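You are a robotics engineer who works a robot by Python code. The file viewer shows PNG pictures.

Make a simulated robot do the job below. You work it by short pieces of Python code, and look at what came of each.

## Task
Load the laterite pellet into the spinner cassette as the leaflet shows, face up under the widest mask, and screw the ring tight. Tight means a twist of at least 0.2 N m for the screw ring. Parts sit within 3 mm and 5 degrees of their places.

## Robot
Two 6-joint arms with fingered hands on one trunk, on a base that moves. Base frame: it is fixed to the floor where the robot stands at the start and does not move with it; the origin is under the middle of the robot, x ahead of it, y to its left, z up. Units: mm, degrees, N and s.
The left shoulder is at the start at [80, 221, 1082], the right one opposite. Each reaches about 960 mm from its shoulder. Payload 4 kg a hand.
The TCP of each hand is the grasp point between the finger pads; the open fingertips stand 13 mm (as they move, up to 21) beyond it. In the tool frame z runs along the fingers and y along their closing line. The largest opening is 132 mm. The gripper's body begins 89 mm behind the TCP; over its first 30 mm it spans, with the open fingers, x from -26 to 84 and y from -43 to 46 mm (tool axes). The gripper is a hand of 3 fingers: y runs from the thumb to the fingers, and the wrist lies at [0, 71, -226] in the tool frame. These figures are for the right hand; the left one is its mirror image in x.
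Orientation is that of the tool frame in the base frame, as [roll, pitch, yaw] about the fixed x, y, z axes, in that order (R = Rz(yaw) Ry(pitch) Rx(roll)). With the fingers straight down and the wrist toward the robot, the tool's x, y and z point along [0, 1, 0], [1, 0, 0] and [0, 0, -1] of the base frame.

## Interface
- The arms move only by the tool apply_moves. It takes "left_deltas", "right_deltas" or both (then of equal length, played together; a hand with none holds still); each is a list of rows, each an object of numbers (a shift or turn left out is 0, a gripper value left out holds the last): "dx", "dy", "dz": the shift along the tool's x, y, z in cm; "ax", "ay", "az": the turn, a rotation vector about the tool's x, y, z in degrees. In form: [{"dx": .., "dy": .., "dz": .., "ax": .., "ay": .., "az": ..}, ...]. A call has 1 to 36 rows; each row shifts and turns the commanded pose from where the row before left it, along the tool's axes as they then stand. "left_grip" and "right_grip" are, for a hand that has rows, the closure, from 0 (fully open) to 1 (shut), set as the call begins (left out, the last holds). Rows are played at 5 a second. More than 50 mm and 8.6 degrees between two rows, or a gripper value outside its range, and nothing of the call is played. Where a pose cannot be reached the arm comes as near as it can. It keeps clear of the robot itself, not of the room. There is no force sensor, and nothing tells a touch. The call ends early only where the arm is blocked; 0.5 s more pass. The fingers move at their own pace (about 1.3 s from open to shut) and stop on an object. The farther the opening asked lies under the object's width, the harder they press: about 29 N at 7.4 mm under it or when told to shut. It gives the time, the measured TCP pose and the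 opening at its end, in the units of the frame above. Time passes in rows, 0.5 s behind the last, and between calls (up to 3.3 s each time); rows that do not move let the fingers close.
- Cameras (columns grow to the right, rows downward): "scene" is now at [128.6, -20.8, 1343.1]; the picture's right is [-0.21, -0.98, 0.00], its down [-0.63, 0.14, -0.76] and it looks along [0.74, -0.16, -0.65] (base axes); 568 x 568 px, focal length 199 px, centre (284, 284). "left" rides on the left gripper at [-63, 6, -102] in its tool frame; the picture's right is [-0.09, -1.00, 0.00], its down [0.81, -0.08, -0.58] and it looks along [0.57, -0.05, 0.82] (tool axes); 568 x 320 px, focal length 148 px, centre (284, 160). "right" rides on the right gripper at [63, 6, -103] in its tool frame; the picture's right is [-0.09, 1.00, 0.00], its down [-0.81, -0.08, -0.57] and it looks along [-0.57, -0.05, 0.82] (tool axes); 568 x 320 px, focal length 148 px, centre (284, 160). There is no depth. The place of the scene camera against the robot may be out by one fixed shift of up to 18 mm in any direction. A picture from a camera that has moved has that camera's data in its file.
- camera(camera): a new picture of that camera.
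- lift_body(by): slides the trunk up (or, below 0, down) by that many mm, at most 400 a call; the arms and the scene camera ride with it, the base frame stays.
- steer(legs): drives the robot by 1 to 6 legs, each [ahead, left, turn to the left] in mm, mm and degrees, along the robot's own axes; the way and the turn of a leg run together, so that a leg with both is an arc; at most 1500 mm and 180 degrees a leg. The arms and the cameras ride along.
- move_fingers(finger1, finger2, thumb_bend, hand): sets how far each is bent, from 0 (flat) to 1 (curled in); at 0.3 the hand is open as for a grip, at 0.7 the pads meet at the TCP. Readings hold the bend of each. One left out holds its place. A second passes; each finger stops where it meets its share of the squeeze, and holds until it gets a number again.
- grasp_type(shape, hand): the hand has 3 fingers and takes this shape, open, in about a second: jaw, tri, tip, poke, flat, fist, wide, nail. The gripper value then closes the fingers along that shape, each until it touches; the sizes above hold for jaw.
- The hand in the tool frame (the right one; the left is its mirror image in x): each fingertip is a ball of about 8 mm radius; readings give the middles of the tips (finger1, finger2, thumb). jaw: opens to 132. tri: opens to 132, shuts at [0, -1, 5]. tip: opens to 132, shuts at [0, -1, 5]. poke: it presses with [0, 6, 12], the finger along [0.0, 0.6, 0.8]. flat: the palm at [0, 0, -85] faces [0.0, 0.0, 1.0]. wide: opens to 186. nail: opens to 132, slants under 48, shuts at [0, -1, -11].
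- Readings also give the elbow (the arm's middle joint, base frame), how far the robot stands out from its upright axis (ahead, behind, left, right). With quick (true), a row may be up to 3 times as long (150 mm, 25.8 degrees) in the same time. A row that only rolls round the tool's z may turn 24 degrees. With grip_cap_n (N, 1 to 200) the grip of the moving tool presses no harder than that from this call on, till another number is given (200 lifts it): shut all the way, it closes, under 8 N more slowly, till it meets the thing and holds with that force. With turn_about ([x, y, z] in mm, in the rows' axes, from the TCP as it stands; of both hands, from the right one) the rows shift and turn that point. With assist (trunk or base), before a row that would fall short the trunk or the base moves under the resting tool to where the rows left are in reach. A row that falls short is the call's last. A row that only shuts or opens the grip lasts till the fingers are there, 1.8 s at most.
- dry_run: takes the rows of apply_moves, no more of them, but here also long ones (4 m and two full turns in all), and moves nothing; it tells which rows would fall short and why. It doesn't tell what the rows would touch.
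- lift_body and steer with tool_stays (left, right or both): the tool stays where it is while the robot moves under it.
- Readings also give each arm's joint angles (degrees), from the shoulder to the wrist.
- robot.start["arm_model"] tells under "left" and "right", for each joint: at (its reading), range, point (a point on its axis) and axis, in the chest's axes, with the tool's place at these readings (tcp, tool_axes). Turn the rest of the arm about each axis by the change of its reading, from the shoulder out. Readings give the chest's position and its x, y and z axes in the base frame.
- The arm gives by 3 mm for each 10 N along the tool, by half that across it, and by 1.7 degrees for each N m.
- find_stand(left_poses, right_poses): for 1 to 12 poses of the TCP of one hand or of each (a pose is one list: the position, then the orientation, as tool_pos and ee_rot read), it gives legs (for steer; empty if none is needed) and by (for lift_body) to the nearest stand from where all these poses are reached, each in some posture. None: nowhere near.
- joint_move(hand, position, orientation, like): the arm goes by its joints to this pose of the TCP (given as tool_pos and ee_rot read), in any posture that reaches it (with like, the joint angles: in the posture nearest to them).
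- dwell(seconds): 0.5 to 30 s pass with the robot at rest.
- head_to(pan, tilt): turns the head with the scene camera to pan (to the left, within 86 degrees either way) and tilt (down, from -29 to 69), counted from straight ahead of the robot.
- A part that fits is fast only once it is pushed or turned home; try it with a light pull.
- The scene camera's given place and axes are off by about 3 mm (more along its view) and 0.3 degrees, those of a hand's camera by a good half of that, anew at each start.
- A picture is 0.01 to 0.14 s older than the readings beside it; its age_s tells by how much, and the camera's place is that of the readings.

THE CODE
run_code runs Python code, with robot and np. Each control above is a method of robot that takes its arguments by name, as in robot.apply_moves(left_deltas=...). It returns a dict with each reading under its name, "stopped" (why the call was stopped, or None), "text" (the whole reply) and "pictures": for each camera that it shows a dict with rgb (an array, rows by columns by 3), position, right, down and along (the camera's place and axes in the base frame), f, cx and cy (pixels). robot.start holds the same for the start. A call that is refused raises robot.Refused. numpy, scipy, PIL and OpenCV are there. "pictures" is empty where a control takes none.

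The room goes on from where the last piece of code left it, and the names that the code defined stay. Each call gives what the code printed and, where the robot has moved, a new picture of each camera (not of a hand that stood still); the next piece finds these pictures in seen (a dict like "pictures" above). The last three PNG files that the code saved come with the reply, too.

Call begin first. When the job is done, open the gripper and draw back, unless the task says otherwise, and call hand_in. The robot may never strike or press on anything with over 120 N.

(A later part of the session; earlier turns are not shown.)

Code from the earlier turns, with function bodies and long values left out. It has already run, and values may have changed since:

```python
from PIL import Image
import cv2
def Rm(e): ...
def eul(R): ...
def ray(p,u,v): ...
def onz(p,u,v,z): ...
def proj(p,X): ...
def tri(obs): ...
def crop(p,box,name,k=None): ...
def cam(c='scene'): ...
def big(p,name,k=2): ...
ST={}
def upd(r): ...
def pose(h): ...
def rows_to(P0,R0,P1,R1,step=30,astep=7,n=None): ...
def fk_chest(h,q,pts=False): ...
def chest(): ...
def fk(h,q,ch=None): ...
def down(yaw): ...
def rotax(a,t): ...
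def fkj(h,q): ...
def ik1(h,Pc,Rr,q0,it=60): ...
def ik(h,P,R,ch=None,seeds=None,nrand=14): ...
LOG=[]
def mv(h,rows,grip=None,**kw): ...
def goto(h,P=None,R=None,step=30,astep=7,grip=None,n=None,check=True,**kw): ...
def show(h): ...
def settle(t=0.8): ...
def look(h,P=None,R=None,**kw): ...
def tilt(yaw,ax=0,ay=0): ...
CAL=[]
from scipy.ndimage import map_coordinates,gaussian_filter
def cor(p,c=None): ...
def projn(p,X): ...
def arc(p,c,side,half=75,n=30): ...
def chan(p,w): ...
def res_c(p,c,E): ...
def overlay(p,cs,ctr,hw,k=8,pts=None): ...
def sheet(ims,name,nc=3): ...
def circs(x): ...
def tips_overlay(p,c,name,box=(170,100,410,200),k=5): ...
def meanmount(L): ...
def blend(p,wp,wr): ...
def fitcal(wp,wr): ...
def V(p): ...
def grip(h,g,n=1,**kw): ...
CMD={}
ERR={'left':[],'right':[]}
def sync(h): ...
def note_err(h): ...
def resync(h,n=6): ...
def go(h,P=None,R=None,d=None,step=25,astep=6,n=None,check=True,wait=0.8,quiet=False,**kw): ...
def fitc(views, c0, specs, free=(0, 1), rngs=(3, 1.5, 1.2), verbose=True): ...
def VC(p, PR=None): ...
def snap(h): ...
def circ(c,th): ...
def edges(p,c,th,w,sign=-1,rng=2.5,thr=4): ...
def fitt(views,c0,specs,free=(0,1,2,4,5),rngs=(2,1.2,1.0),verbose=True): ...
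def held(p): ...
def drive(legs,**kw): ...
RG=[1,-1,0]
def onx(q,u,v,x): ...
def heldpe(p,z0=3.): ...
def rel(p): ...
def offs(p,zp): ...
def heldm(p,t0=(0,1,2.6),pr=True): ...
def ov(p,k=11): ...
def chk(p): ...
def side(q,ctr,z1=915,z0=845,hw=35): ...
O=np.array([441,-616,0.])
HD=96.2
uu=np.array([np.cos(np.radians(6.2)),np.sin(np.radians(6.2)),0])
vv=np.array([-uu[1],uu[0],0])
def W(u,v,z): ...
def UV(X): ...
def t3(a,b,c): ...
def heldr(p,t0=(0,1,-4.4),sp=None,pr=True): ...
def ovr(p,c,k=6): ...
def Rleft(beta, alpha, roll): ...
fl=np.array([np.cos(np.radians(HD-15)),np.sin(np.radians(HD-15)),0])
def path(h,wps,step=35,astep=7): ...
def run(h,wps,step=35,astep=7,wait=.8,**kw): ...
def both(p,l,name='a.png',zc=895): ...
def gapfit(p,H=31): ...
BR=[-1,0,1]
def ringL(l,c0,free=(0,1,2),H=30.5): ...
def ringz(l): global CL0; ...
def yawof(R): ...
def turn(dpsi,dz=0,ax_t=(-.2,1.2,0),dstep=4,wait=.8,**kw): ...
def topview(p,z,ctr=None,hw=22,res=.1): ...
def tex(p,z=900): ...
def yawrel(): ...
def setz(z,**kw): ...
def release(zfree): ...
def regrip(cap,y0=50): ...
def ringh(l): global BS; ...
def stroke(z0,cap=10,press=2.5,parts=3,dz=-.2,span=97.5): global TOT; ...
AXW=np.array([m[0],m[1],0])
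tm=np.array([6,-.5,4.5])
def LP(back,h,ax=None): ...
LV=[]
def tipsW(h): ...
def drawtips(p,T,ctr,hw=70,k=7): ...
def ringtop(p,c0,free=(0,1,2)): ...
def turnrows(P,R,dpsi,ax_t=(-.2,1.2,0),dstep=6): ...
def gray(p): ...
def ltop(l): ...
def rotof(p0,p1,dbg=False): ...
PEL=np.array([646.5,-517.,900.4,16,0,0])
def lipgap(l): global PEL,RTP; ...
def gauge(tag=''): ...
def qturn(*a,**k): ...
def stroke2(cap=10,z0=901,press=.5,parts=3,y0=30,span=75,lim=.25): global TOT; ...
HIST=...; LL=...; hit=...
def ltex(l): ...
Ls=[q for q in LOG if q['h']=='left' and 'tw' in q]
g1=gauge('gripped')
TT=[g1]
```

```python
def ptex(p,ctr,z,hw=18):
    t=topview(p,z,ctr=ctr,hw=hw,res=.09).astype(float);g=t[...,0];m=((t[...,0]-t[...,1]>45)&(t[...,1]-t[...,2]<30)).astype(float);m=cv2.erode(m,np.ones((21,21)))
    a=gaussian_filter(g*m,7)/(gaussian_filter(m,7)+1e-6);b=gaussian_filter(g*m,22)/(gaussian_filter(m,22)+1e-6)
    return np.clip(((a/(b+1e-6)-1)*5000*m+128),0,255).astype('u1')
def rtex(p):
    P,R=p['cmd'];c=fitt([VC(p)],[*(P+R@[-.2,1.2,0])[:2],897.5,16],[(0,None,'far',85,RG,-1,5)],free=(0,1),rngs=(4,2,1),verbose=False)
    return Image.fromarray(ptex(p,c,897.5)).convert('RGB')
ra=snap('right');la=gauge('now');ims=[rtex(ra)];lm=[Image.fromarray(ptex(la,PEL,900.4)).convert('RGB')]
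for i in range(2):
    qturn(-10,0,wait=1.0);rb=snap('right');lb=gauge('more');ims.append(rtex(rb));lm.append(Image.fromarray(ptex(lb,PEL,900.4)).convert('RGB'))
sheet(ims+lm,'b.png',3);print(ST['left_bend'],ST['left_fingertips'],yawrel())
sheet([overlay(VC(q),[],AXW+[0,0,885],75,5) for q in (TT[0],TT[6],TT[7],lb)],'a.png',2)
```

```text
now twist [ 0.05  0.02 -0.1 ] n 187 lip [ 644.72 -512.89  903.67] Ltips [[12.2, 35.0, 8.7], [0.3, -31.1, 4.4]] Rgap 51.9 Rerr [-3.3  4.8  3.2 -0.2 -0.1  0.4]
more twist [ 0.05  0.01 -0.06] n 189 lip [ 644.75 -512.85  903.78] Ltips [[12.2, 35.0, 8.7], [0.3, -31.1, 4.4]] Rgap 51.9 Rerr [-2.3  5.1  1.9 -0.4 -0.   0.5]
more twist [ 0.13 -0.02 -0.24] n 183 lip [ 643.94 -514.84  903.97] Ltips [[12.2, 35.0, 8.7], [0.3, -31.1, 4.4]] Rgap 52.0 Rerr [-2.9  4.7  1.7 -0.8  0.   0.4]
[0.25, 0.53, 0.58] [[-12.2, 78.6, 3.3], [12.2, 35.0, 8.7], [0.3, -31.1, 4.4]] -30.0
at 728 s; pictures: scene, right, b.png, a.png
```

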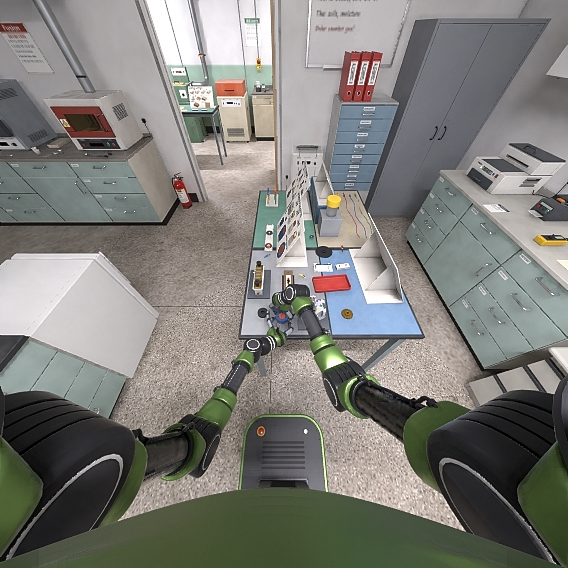

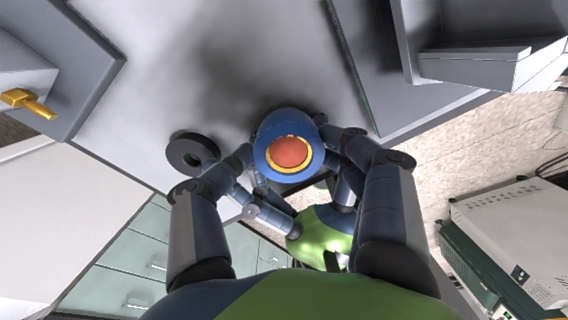

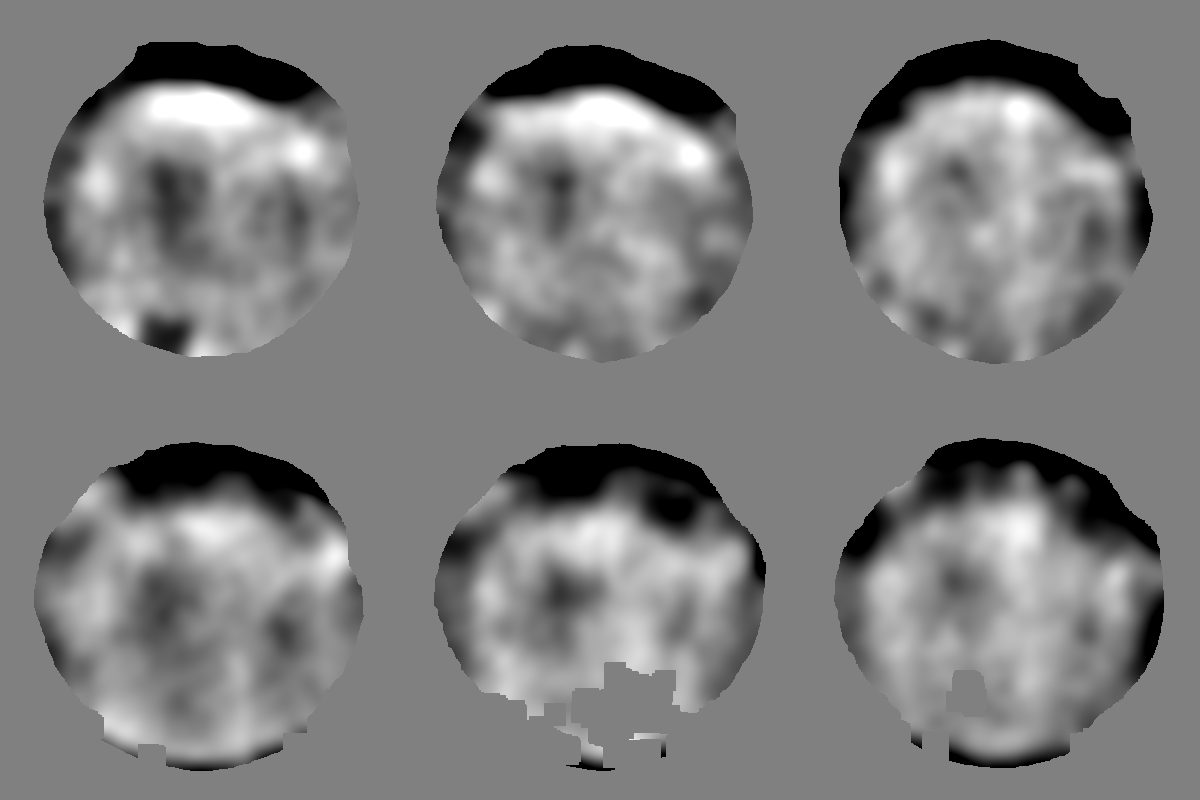

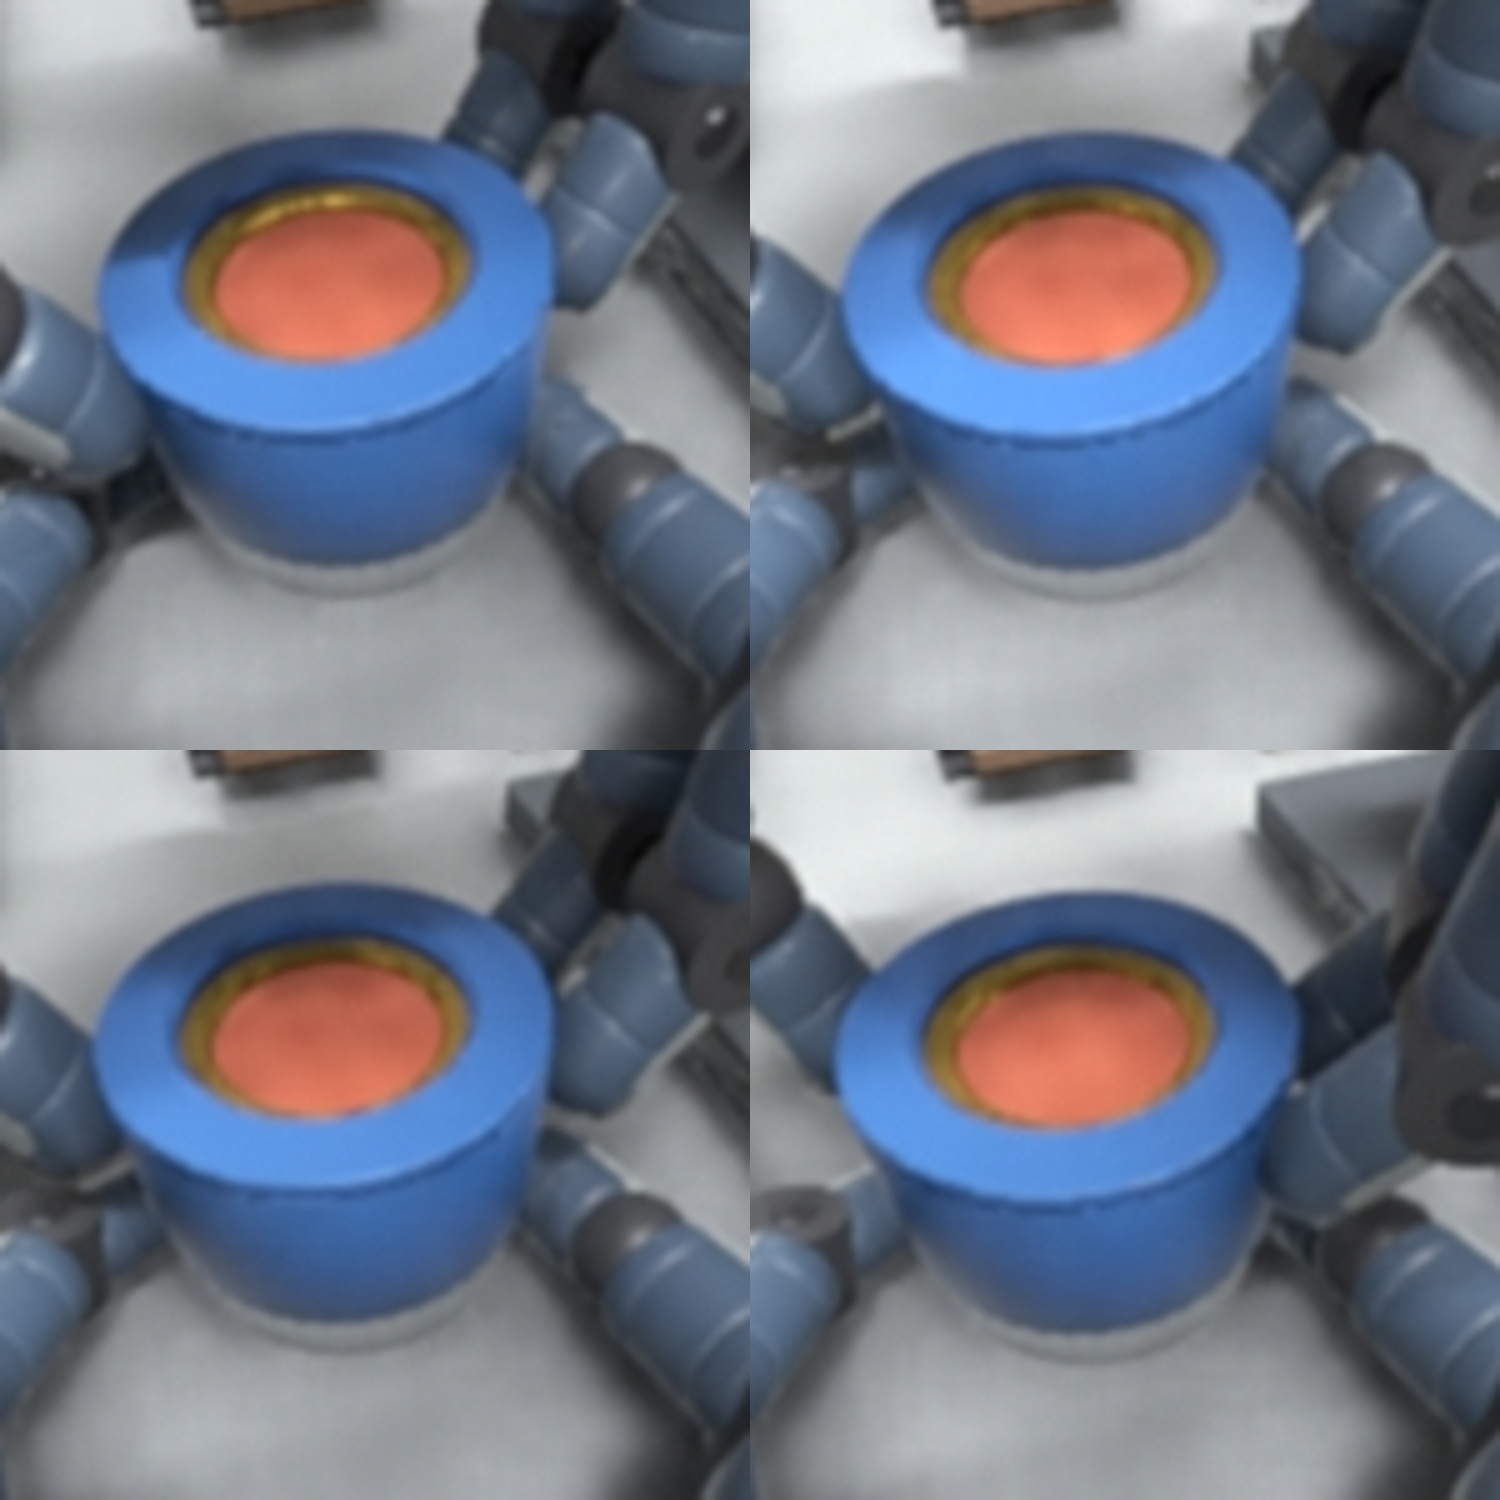

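```python
grip('right',.43,3);settle(.5);g=gauge('right released')
upd(robot.move_fingers(hand='left',finger2=.5,thumb_bend=.51));settle(.5);print(ST['left_fingertips'])
qturn(0-yawrel(),dstep=8,wait=0);go('right',d=[0,0,35],step=10)
p=snap('right');l=snap('left');Pc,Rc=CMD['right']
c=ringtop(p,[Pc[0],Pc[1],903,30]);print('in tool',(Rc.T@(c[:3]-Pc)).round(2))
v=V(p);cw=fitt([v],[646,-518,906,30],[(0,29.9,'far',85,BR,-1,6),(0,19.7,'all',0,BR,1,8)],free=(0,1,2),rngs=(4,1.5,1))
AXW=np.r_[cw[:2],0]
sheet([drawtips(p,tipsW('left'),AXW+[0,0,875],60,7),drawtips(l,tipsW('left'),AXW+[0,0,885],70,6)],'a.png',2);print(tipsW('left').round(1),tipsW('left')[1:].mean(0))
```

```text
right released twist [ 0.13  0.01 -0.1 ] n 186 lip [ 644.   -515.15  903.71] Ltips [[12.2, 35.0, 8.7], [0.3, -31.1, 4.4]] Rgap 75.1 Rerr [-2.9  4.7  1.7 -0.8  0.   0.4]
[[-12.2, 78.6, 3.3], [12.3, 38.1, 7.8], [0.0, -35.2, 5.6]]
right [ 647.9 -521.9  935. ] err [-4.56  5.4   1.   -0.51  0.04  0.4 ] gap 75.1 q [-18.0, 23.0, 0.0, 71.0, 38.0, -83.0, 106.0]
fit [ 649.98 -527.64  899.55   30.      0.      0.  ] n [19, 50] med 0.29
in tool [-5.94  0.99 35.47]
fit [ 645.82 -522.21  902.83   30.      0.      0.  ] n [30, 42] med 0.3
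[[ 575.4 -500.3  897.1]
 [ 610.5 -511.9  867.2]
 [ 683.7 -524.8  869.2]] [ 647.06579393 -518.36851779  868.1789961 ]
at 736 s; pictures: scene, right, left, a.png
```

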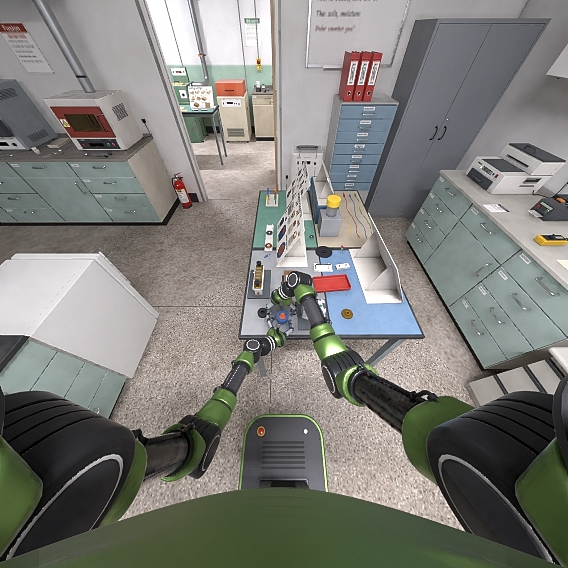

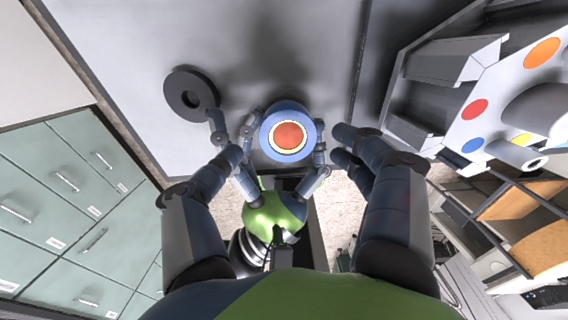

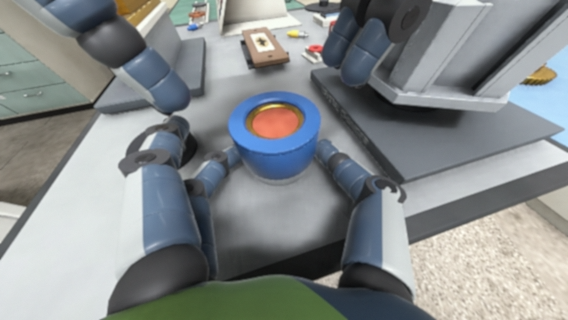

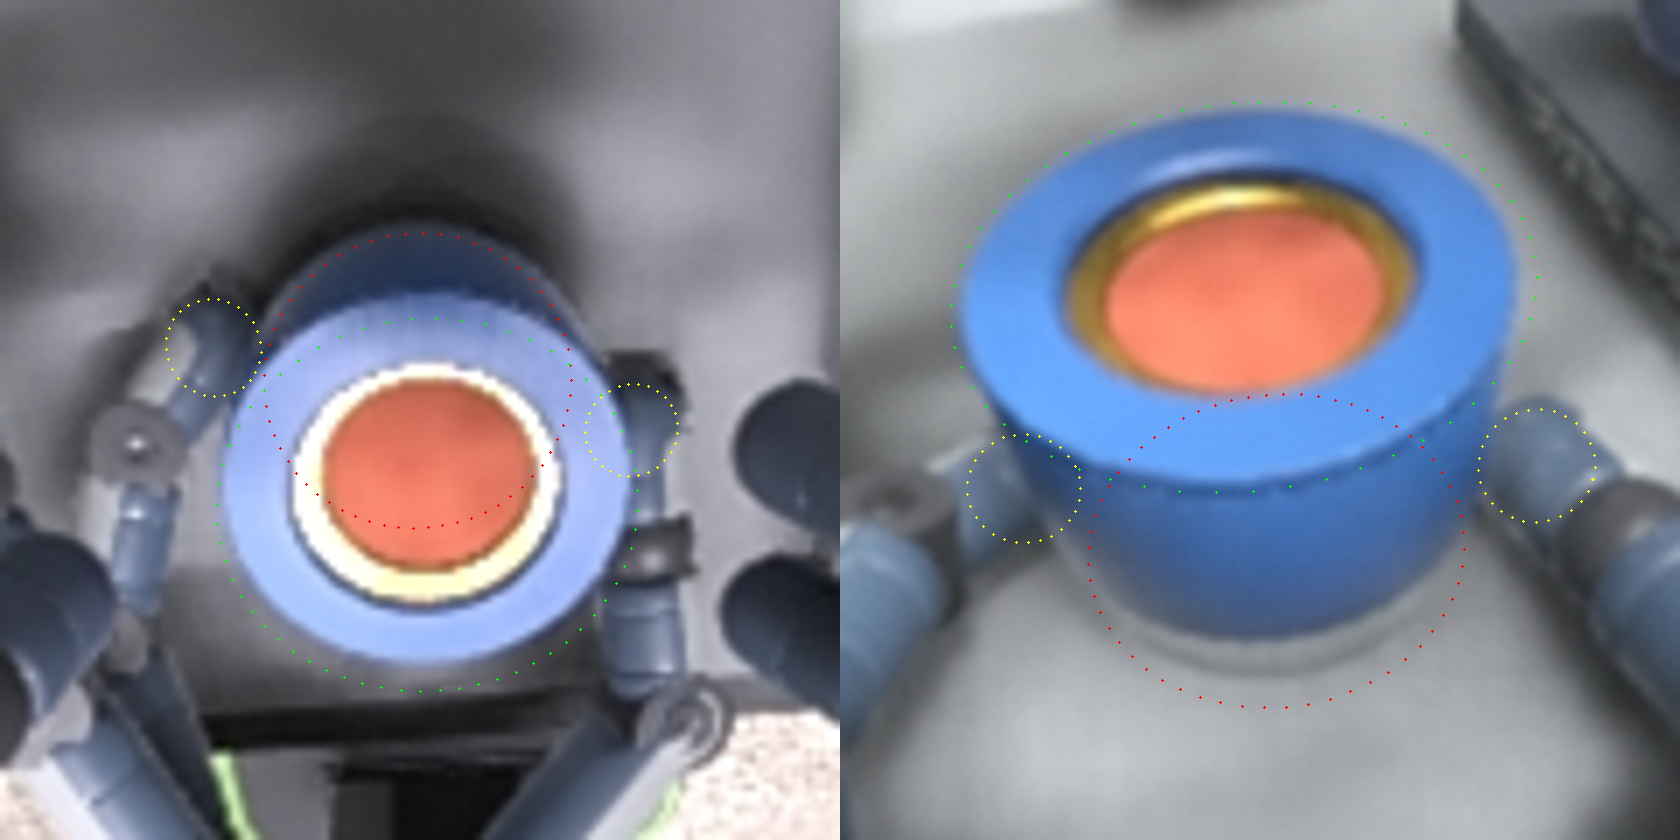

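```python
resync('right',4)
upd(robot.move_fingers(hand='left',finger2=.48,thumb_bend=.48));settle(.5);print(ST['left_fingertips'])
Pl,Rl=CMD['left'];mid=Pl+Rl@tm
RL=Rleft(-15,20,9.7);mid2=mid-3.3*fl-.7*uu
go('left',mid2-RL@tm,RL,step=1.5,grip_cap_n=36)
upd(robot.move_fingers(hand='left',finger2=.64,thumb_bend=.64));settle(1.5);print(ST['left_fingertips'],ST['left_bend'],tipsW('left').round(1))
Pc,Rc=CMD['right']
go('right',[*(AXW[:2]+[0,1]-(Rc@[-.2,1.2,0])[:2]),915],tilt(HD,-.8,0),step=8);p=snap('right');l=snap('left');Pc,Rc=CMD['right']
c=ringtop(p,[Pc[0],Pc[1],905,30]);print('in tool',(Rc.T@(c[:3]-Pc)).round(2))
c2=ringtop(p,[Pc[0],Pc[1],906,30],free=(0,1));print('in tool',(Rc.T@(c2[:3]-Pc)).round(2))
sheet([overlay(VC(p),[[*c2[:3],29.9],[*c2[:3],19.7],[*c2[:2],875.5,30]],c2[:3],60,7),drawtips(l,tipsW('left'),AXW+[0,0,885],70,6)],'a.png',2)
```

```text
resync [-3.24  4.99  1.95 -0.47 -0.01  0.43]
[[-12.2, 78.6, 3.3], [11.7, 43.9, 8.3], [-0.4, -63.3, 2.7]]
left [ 647.6 -526.3  876. ] err [-0.55  3.42  2.92  0.09 -1.2   0.8 ] gap 129.9 q [-18.0, -3.0, 0.0, 70.0, 86.0, -37.0, -4.0]
[[-12.2, 78.6, 3.3], [11.7, 21.1, 5.8], [0.0, -45.5, 4.6]] [0.25, 0.62, 0.48] [[ 574.9 -503.2  898.6]
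 [ 625.6 -520.2  866.5]
 [ 692.2 -531.5  867.2]]
right [ 644.6 -521.1  915. ] err [ 0.9   0.05 -0.3   0.   -0.   -0.1 ] gap 74.5 q [-18.0, 22.0, 0.0, 69.0, 38.0, -80.0, 105.0]
fit [ 643.49 -524.8   900.05   30.      0.      0.  ] n [1, 8] med 0.13
in tool [-3.51 -1.71 14.93]
fit [ 643.65 -522.42  906.     30.      0.      0.  ] n [1, 7] med 0.28
in tool [-1.16 -1.21  8.98]
at 744 s; pictures: scene, right, left, a.png
```

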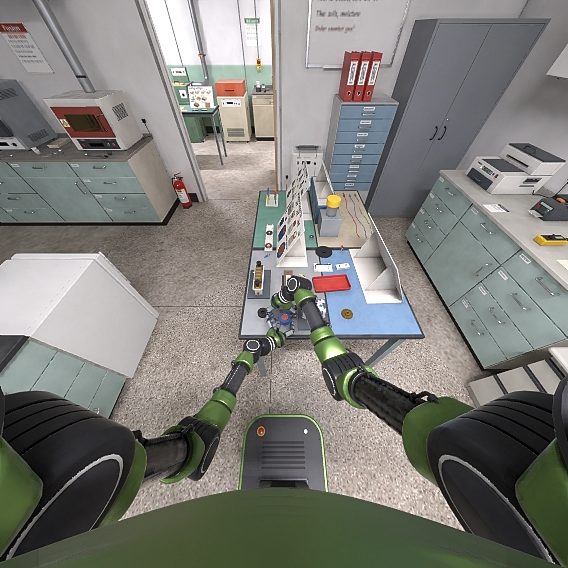

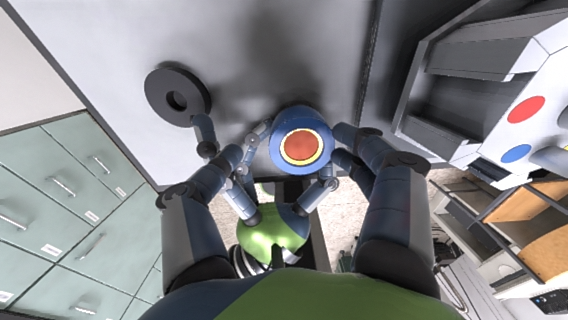

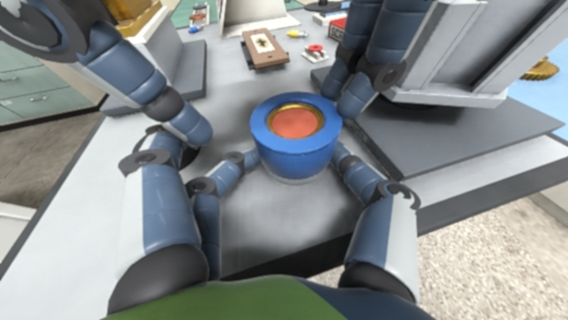

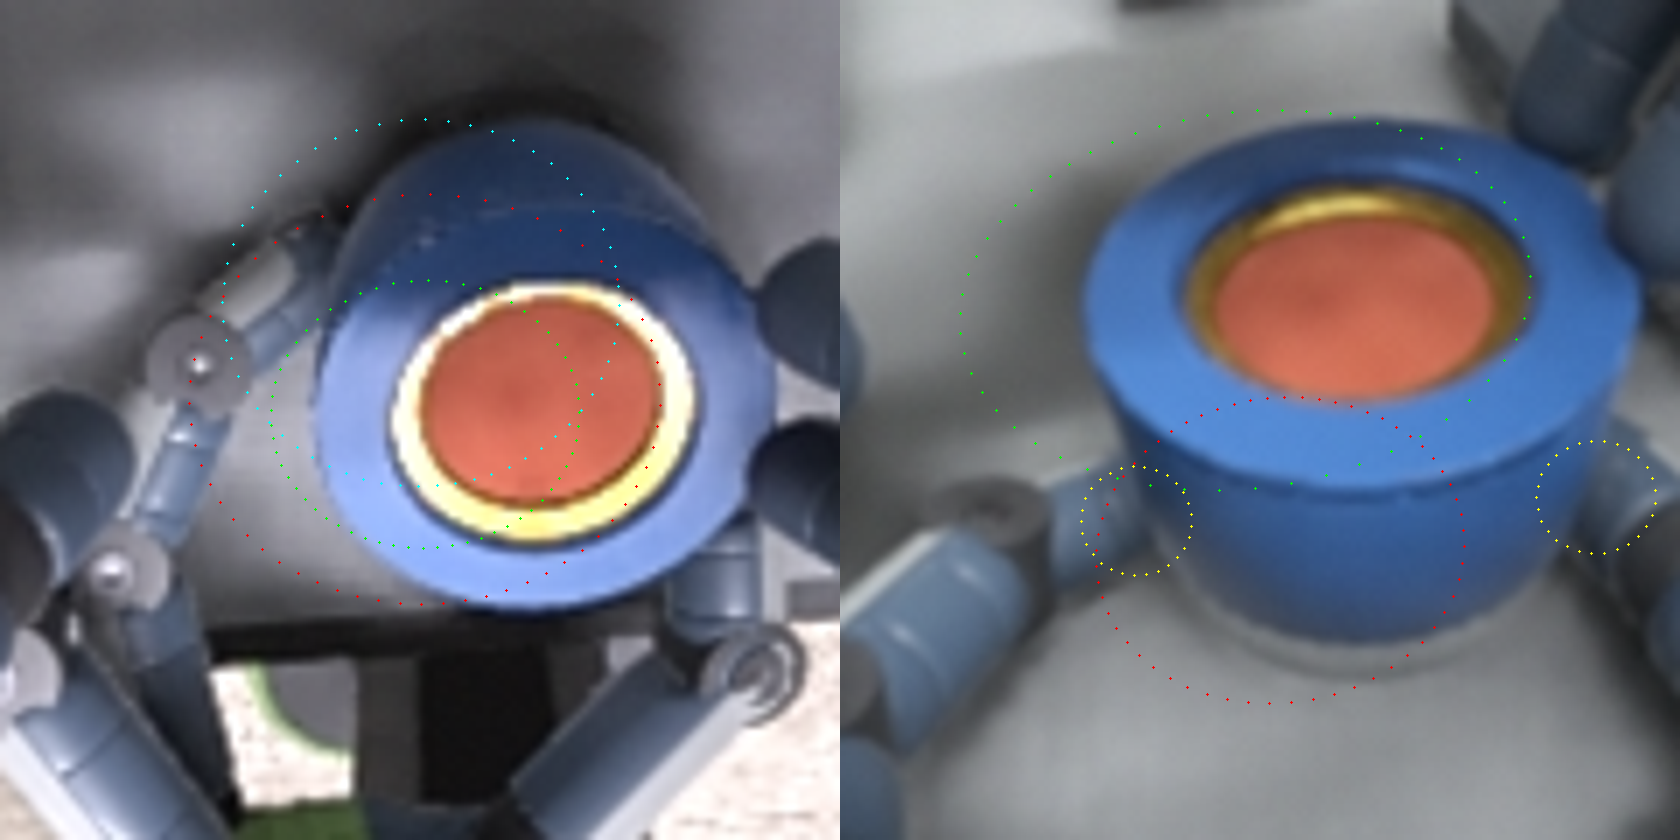

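```python
go('right',d=[0,0,25],step=8)
settle(.5);note_err('left');print('left err',ERR['left'][-1].round(2))
upd(robot.move_fingers(hand='left',finger2=.5));settle(.5);print(ST['left_fingertips'])
go('left',d=[0,0,5],step=2.5)
upd(robot.move_fingers(hand='left',finger2=.46,thumb_bend=.45));settle(1);print(ST['left_fingertips'])
go('right',d=[13,0,0],step=8);p=snap('right');l=snap('left')
def cass(p,c0,v=None):
    v=v or VC(p)
    a=fitt([v],[c0[0],c0[1],900.4,16],[(0,None,'far',80,RG,-1,5)],free=(0,1),rngs=(5,3,1.5,1))
    return a
cw=cass(p,[658.5,-521],V(p));cc_=cass(p,[658.5,-521])
AXW=np.r_[cw[:2],0]
sheet([drawtips(p,tipsW('left'),AXW+[0,0,875],60,7),drawtips(l,tipsW('left'),AXW+[0,0,885],70,6)],'a.png',2);print(tipsW('left').round(1))
```

```text
right [ 644.6 -521.1  940. ] err [-0.    0.25  0.   -0.01  0.1  -0.2 ] gap 74.4 q [-18.0, 22.0, 0.0, 74.0, 37.0, -83.0, 107.0]
left err [ 0.75  0.22  1.42 -0.02 -0.28  0.06]
[[-12.2, 78.6, 3.3], [12.0, 41.1, 6.0], [0.6, -44.9, 4.7]]
left [ 647.6 -526.3  881. ] err [ 0.15 -0.98 -2.28 -0.18  0.02  0.13] gap 110.1 q [-18.0, -3.0, 0.0, 72.0, 83.0, -37.0, -2.0]
[[-12.2, 78.6, 3.3], [11.5, 47.3, 4.3], [0.0, -50.9, 3.6]]
right [ 657.6 -521.1  940. ] err [-0.4  -0.25 -1.6  -0.01  0.1  -0.3 ] gap 74.4 q [-16.0, 21.0, 0.0, 75.0, 38.0, -84.0, 106.0]
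fit [ 657.51 -521.79  900.4    16.      0.      0.  ] n [30] med 0.1
fit [ 656.95 -523.56  900.4    16.      0.      0.  ] n [30] med 0.1
[[ 574.9 -503.2  903.6]
 [ 600.1 -516.   876.3]
 [ 697.3 -533.6  871.7]]
at 753 s; pictures: scene, right, left, a.png
```

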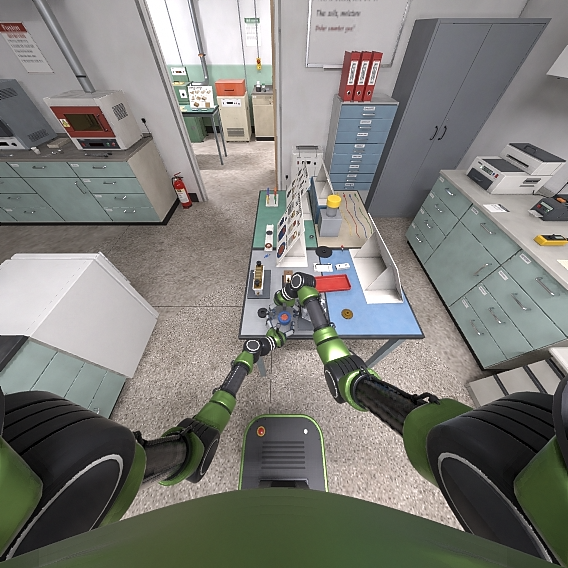

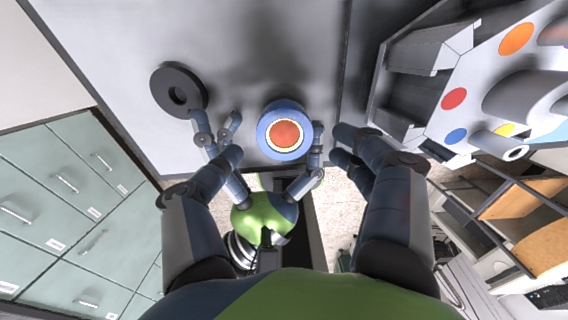

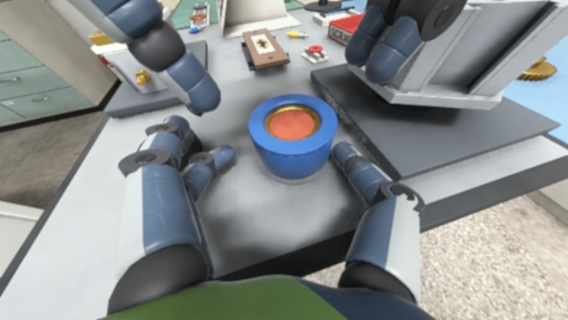

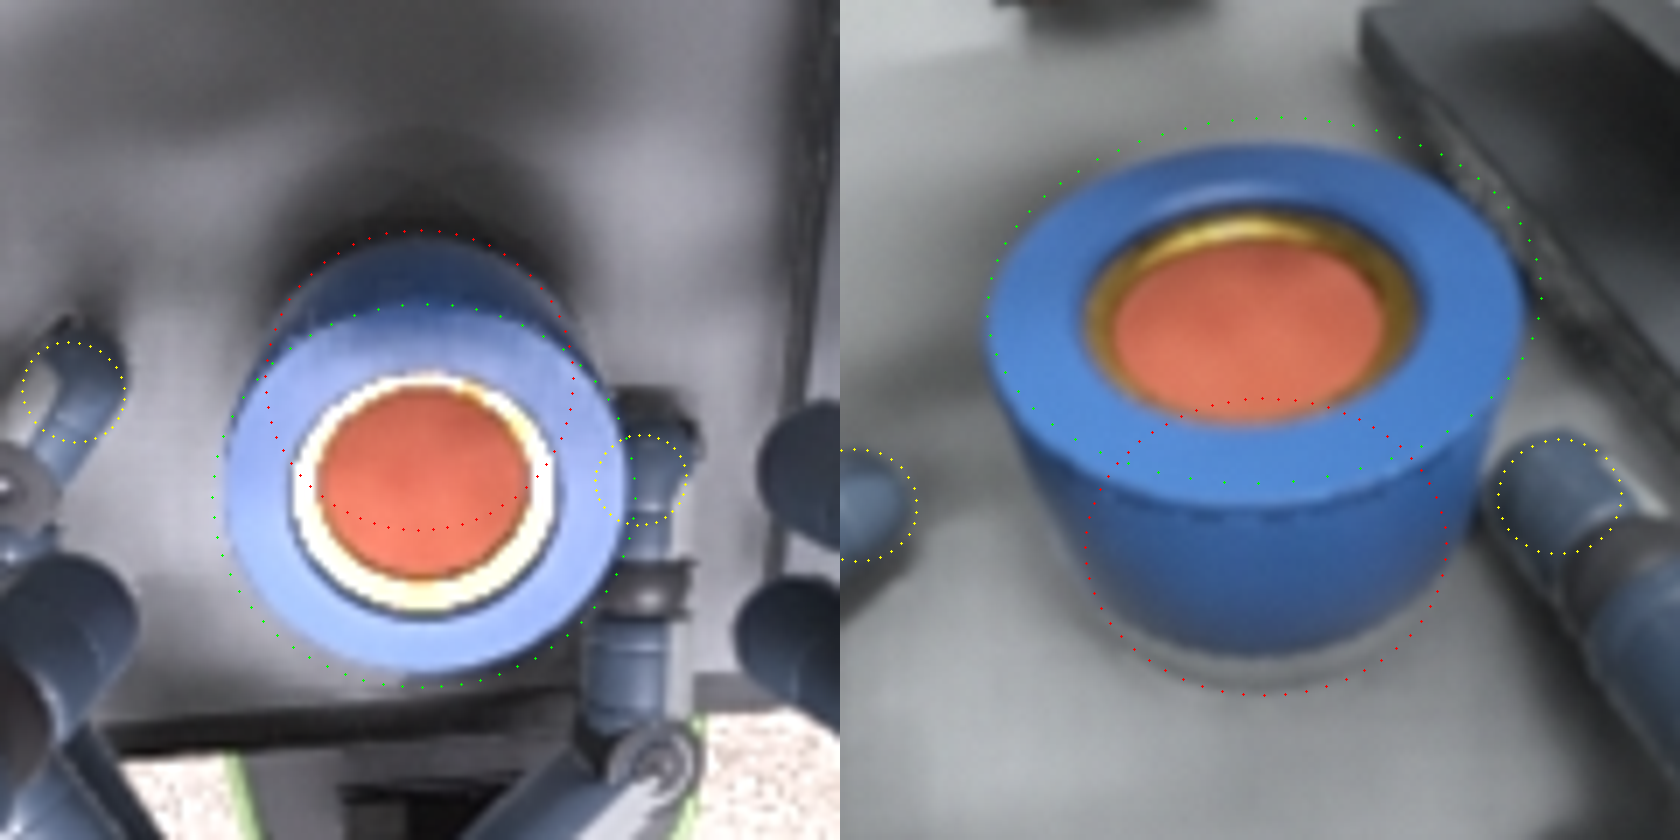

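```python
RL=Rleft(-15,20,8.7);AX2=np.array([657.3,-522.5,0])-1.5*fl
go('left',LP(0,873,AX2),RL,step=3)
upd(robot.move_fingers(hand='left',finger2=.5,thumb_bend=.505));settle(1);print(ST['left_fingertips'])
go('left',LP(0,869.4,AX2),RL,step=1.5)
print(ST['left_fingertips'],tipsW('left').round(1))
upd(robot.move_fingers(hand='left',finger2=.64,thumb_bend=.64));settle(1.5);note_err('left');print(ST['left_fingertips'],ST['left_bend'],ERR['left'][-1].round(2))
p=snap('right');l=snap('left');cw=cass(p,[657.5,-522],V(p));cc_=cass(p,[657,-523.5]);AXW=np.r_[cw[:2],0]
sheet([drawtips(p,tipsW('left'),AXW+[0,0,875],60,7),drawtips(l,tipsW('left'),AXW+[0,0,885],70,6)],'a.png',2)
```

```text
left [ 657.1 -526.2  880.2] err [ 0.25  0.19 -0.78 -0.02 -0.1  -0.24] gap 115.6 q [-19.0, -3.0, 0.0, 71.0, 85.0, -36.0, -3.0]
[[-12.2, 78.6, 3.3], [12.5, 41.7, 5.1], [-0.2, -41.5, 3.7]]
left [ 657.1 -526.2  876.6] err [-0.25 -1.01 -0.48 -0.08 -0.2  -0.12] gap 107.4 q [-19.0, -3.0, 0.0, 70.0, 86.0, -36.0, -4.0]
[[-12.2, 78.6, 3.3], [12.5, 41.7, 5.1], [-0.2, -41.5, 3.7]] [[ 583.9 -503.4  898. ]
 [ 615.  -516.9  869.2]
 [ 697.9 -531.1  869.6]]
[[-12.2, 78.6, 3.3], [12.7, 35.2, 8.1], [-0.6, -32.4, 6.0]] [0.25, 0.54, 0.59] [ 0.35 -2.21  0.42 -0.15  0.07 -0.16]
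fit [ 655.8  -519.88  900.4    16.      0.      0.  ] n [30] med 0.11
fit [ 655.28 -521.56  900.4    16.      0.      0.  ] n [30] med 0.15
at 761 s; pictures: scene, left, a.png
```

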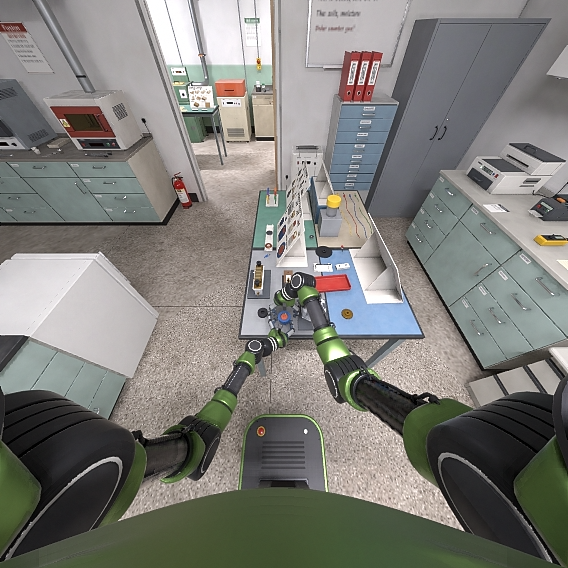

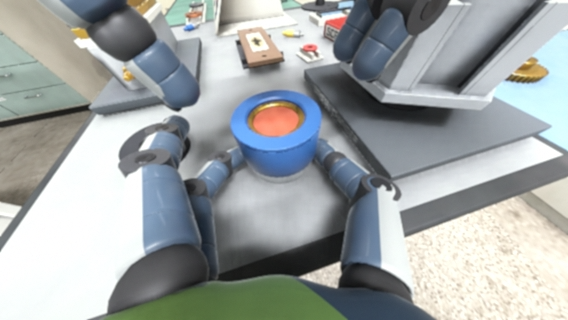

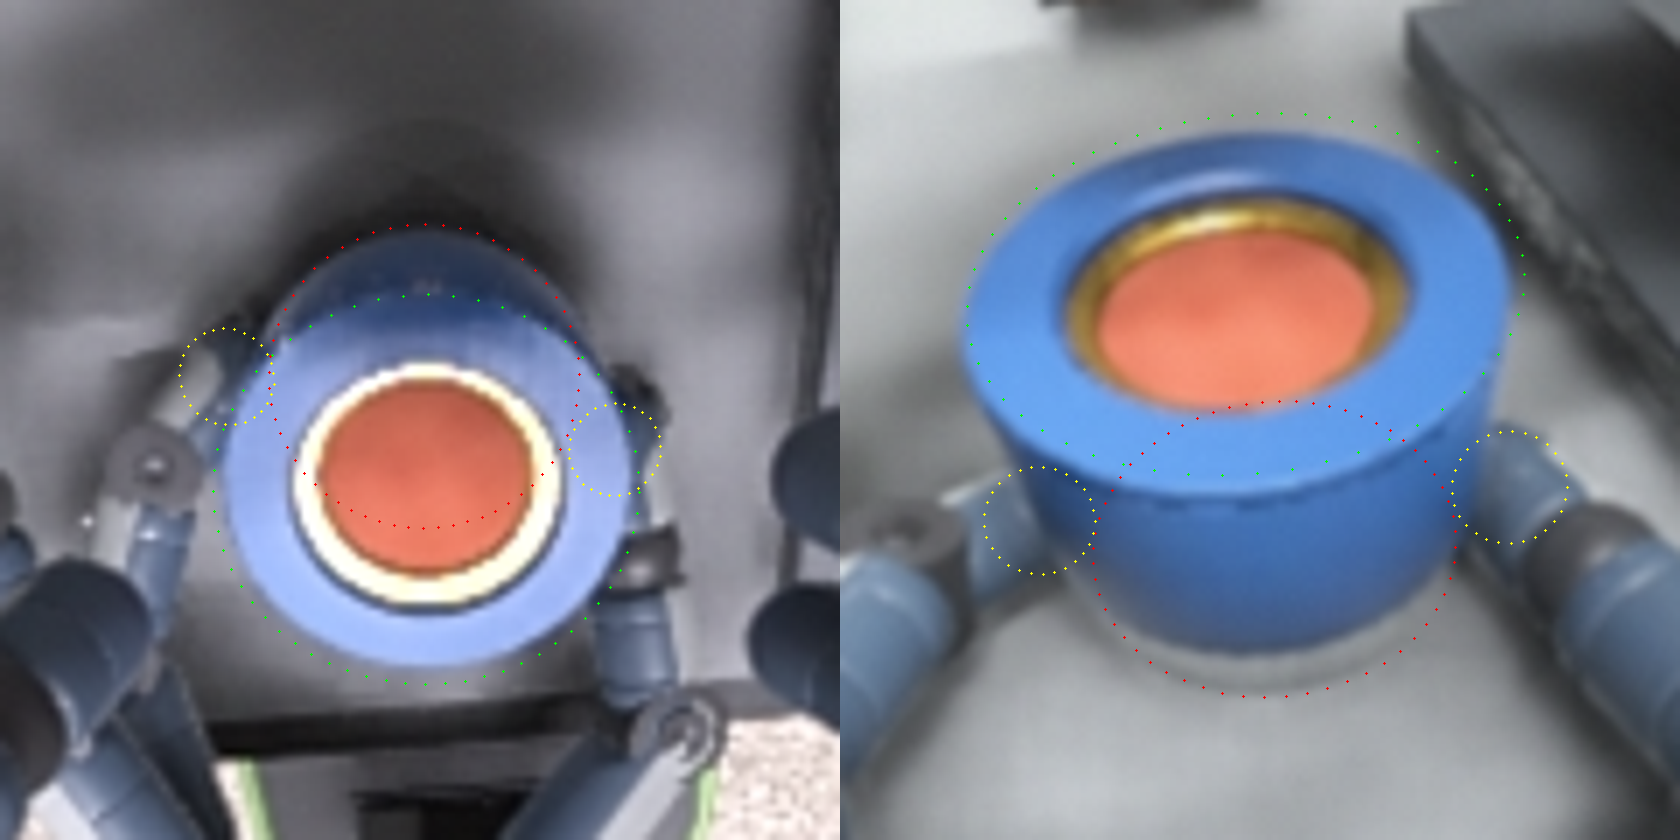

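```python
upd(robot.move_fingers(hand='left',finger2=.48,thumb_bend=.485));settle(1);print(ST['left_fingertips'])
go('left',LP(0,874.5,AX2),RL,step=2.5);print(ST['left_fingertips'])
p=snap('right');cc_=cass(p,[655.3,-521.5])
R15=tilt(HD+15,-.8,0)
go('right',[*(cc_[:2]-(R15@[-.2,1.2,0])[:2]),920],R15,step=8);p=snap('right');cc_=cass(p,cc_)
go('right',[*(cc_[:2]-(R15@[-.2,1.2,0])[:2]),902],R15,step=6);p=snap('right');cc_=cass(p,cc_);print((R15.T@(cc_[:3]-CMD['right'][0])).round(2))
l=snap('left');sheet([overlay(VC(p),[cc_],cc_[:3],70,6),drawtips(l,tipsW('left'),AXW+[0,0,885],70,6)],'a.png',2)
```

```text
[[-12.2, 78.6, 3.3], [12.4, 41.4, 7.4], [0.2, -61.8, 2.7]]
left [ 657.1 -526.2  881.7] err [-3.55  0.59 -2.28 -0.05  0.4   0.38] gap 127.6 q [-19.0, -3.0, 0.0, 71.0, 84.0, -35.0, -2.0]
[[-12.2, 78.6, 3.3], [12.4, 41.4, 7.4], [0.6, -63.0, 3.4]]
fit [ 657.38 -521.81  900.4    16.      0.      0.  ] n [30] med 0.1
right [ 656.2 -522.1  920. ] err [ 1.21  1.56 -2.3  -0.11 -0.26 -0.2 ] gap 74.4 q [-16.0, 24.0, 0.0, 67.0, 39.0, -90.0, 92.0]
fit [ 655.69 -523.01  900.4    16.      0.      0.  ] n [30] med 0.09
right [ 654.5 -523.3  902. ] err [ 0.2   0.56 -1.7  -0.11 -0.26 -0.2 ] gap 74.4 q [-17.0, 24.0, 0.0, 63.0, 39.0, -87.0, 90.0]
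fit [ 656.74 -522.46  900.4    16.      0.      0.  ] n [30] med 0.2
[-0.06  2.35  1.63]
at 770 s; pictures: scene, right, left, a.png
```

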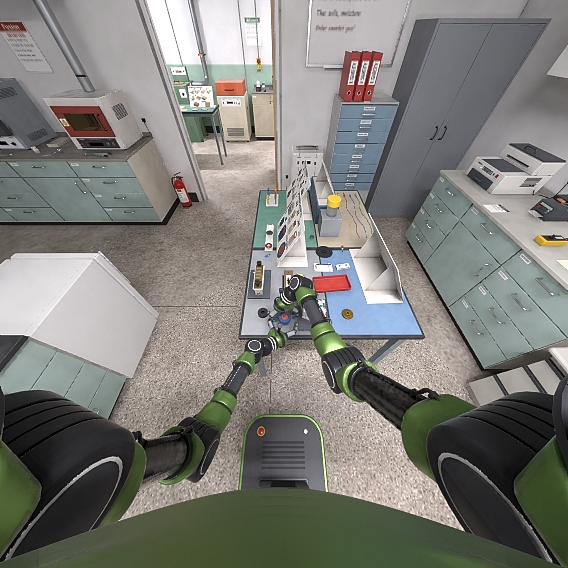

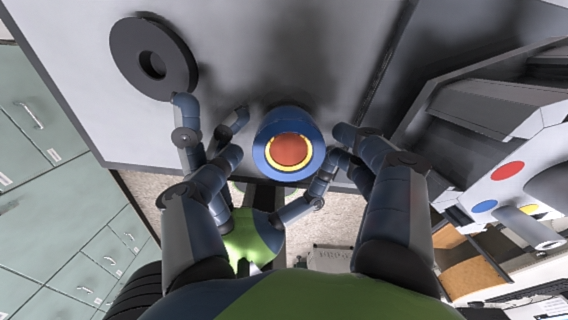

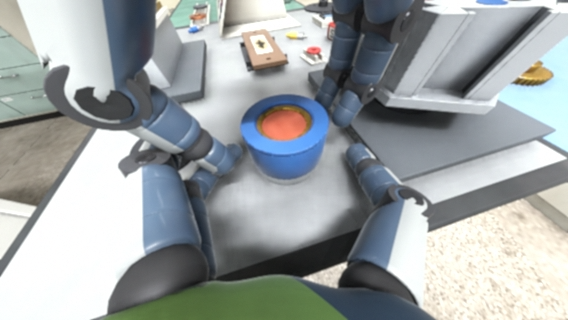

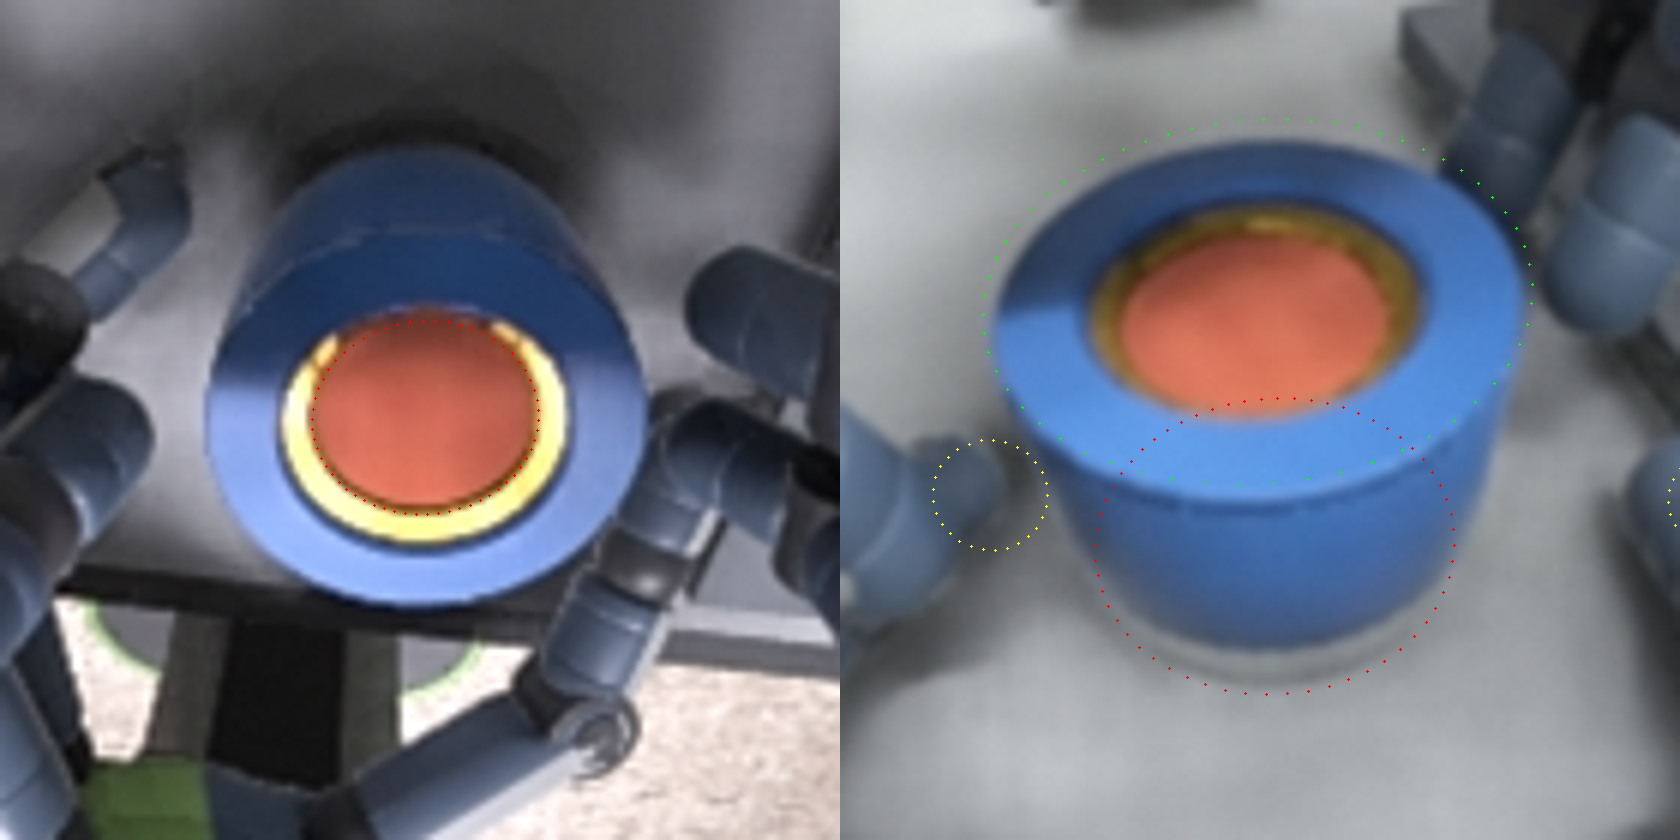

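```python
upd(robot.move_fingers(hand='left',thumb_bend=.5));settle(1);note_err('left');print(ST['left_fingertips'],ST['left_bend'],ERR['left'][-1].round(2))
l=snap('left');p=snap('right')
def ortho(p,z,u0,u1,v0,v1,res=.3):
    v=V(p);a,b=np.meshgrid(np.arange(u0,u1,res),np.arange(v1,v0,-res));X=O+a[...,None]*uu+b[...,None]*vv+[0,0,z]
    U=projn(v,X)-.5;return Image.fromarray(cv2.remap(v['rgb'],U[...,0].astype('f4'),U[...,1].astype('f4'),cv2.INTER_CUBIC))
sheet([ortho(q,870,240,420,0,190) for q in(CAL[4],LV[-1],l)],'a.png',3)
```

```text
[[-11.9, 80.3, 2.7], [12.1, 43.5, 5.1], [-0.1, -49.5, 4.7]] [0.24, 0.48, 0.48] [ 0.65  0.39 -1.18  0.04 -0.01  0.03]
at 772 s; pictures: scene, left, a.png
```

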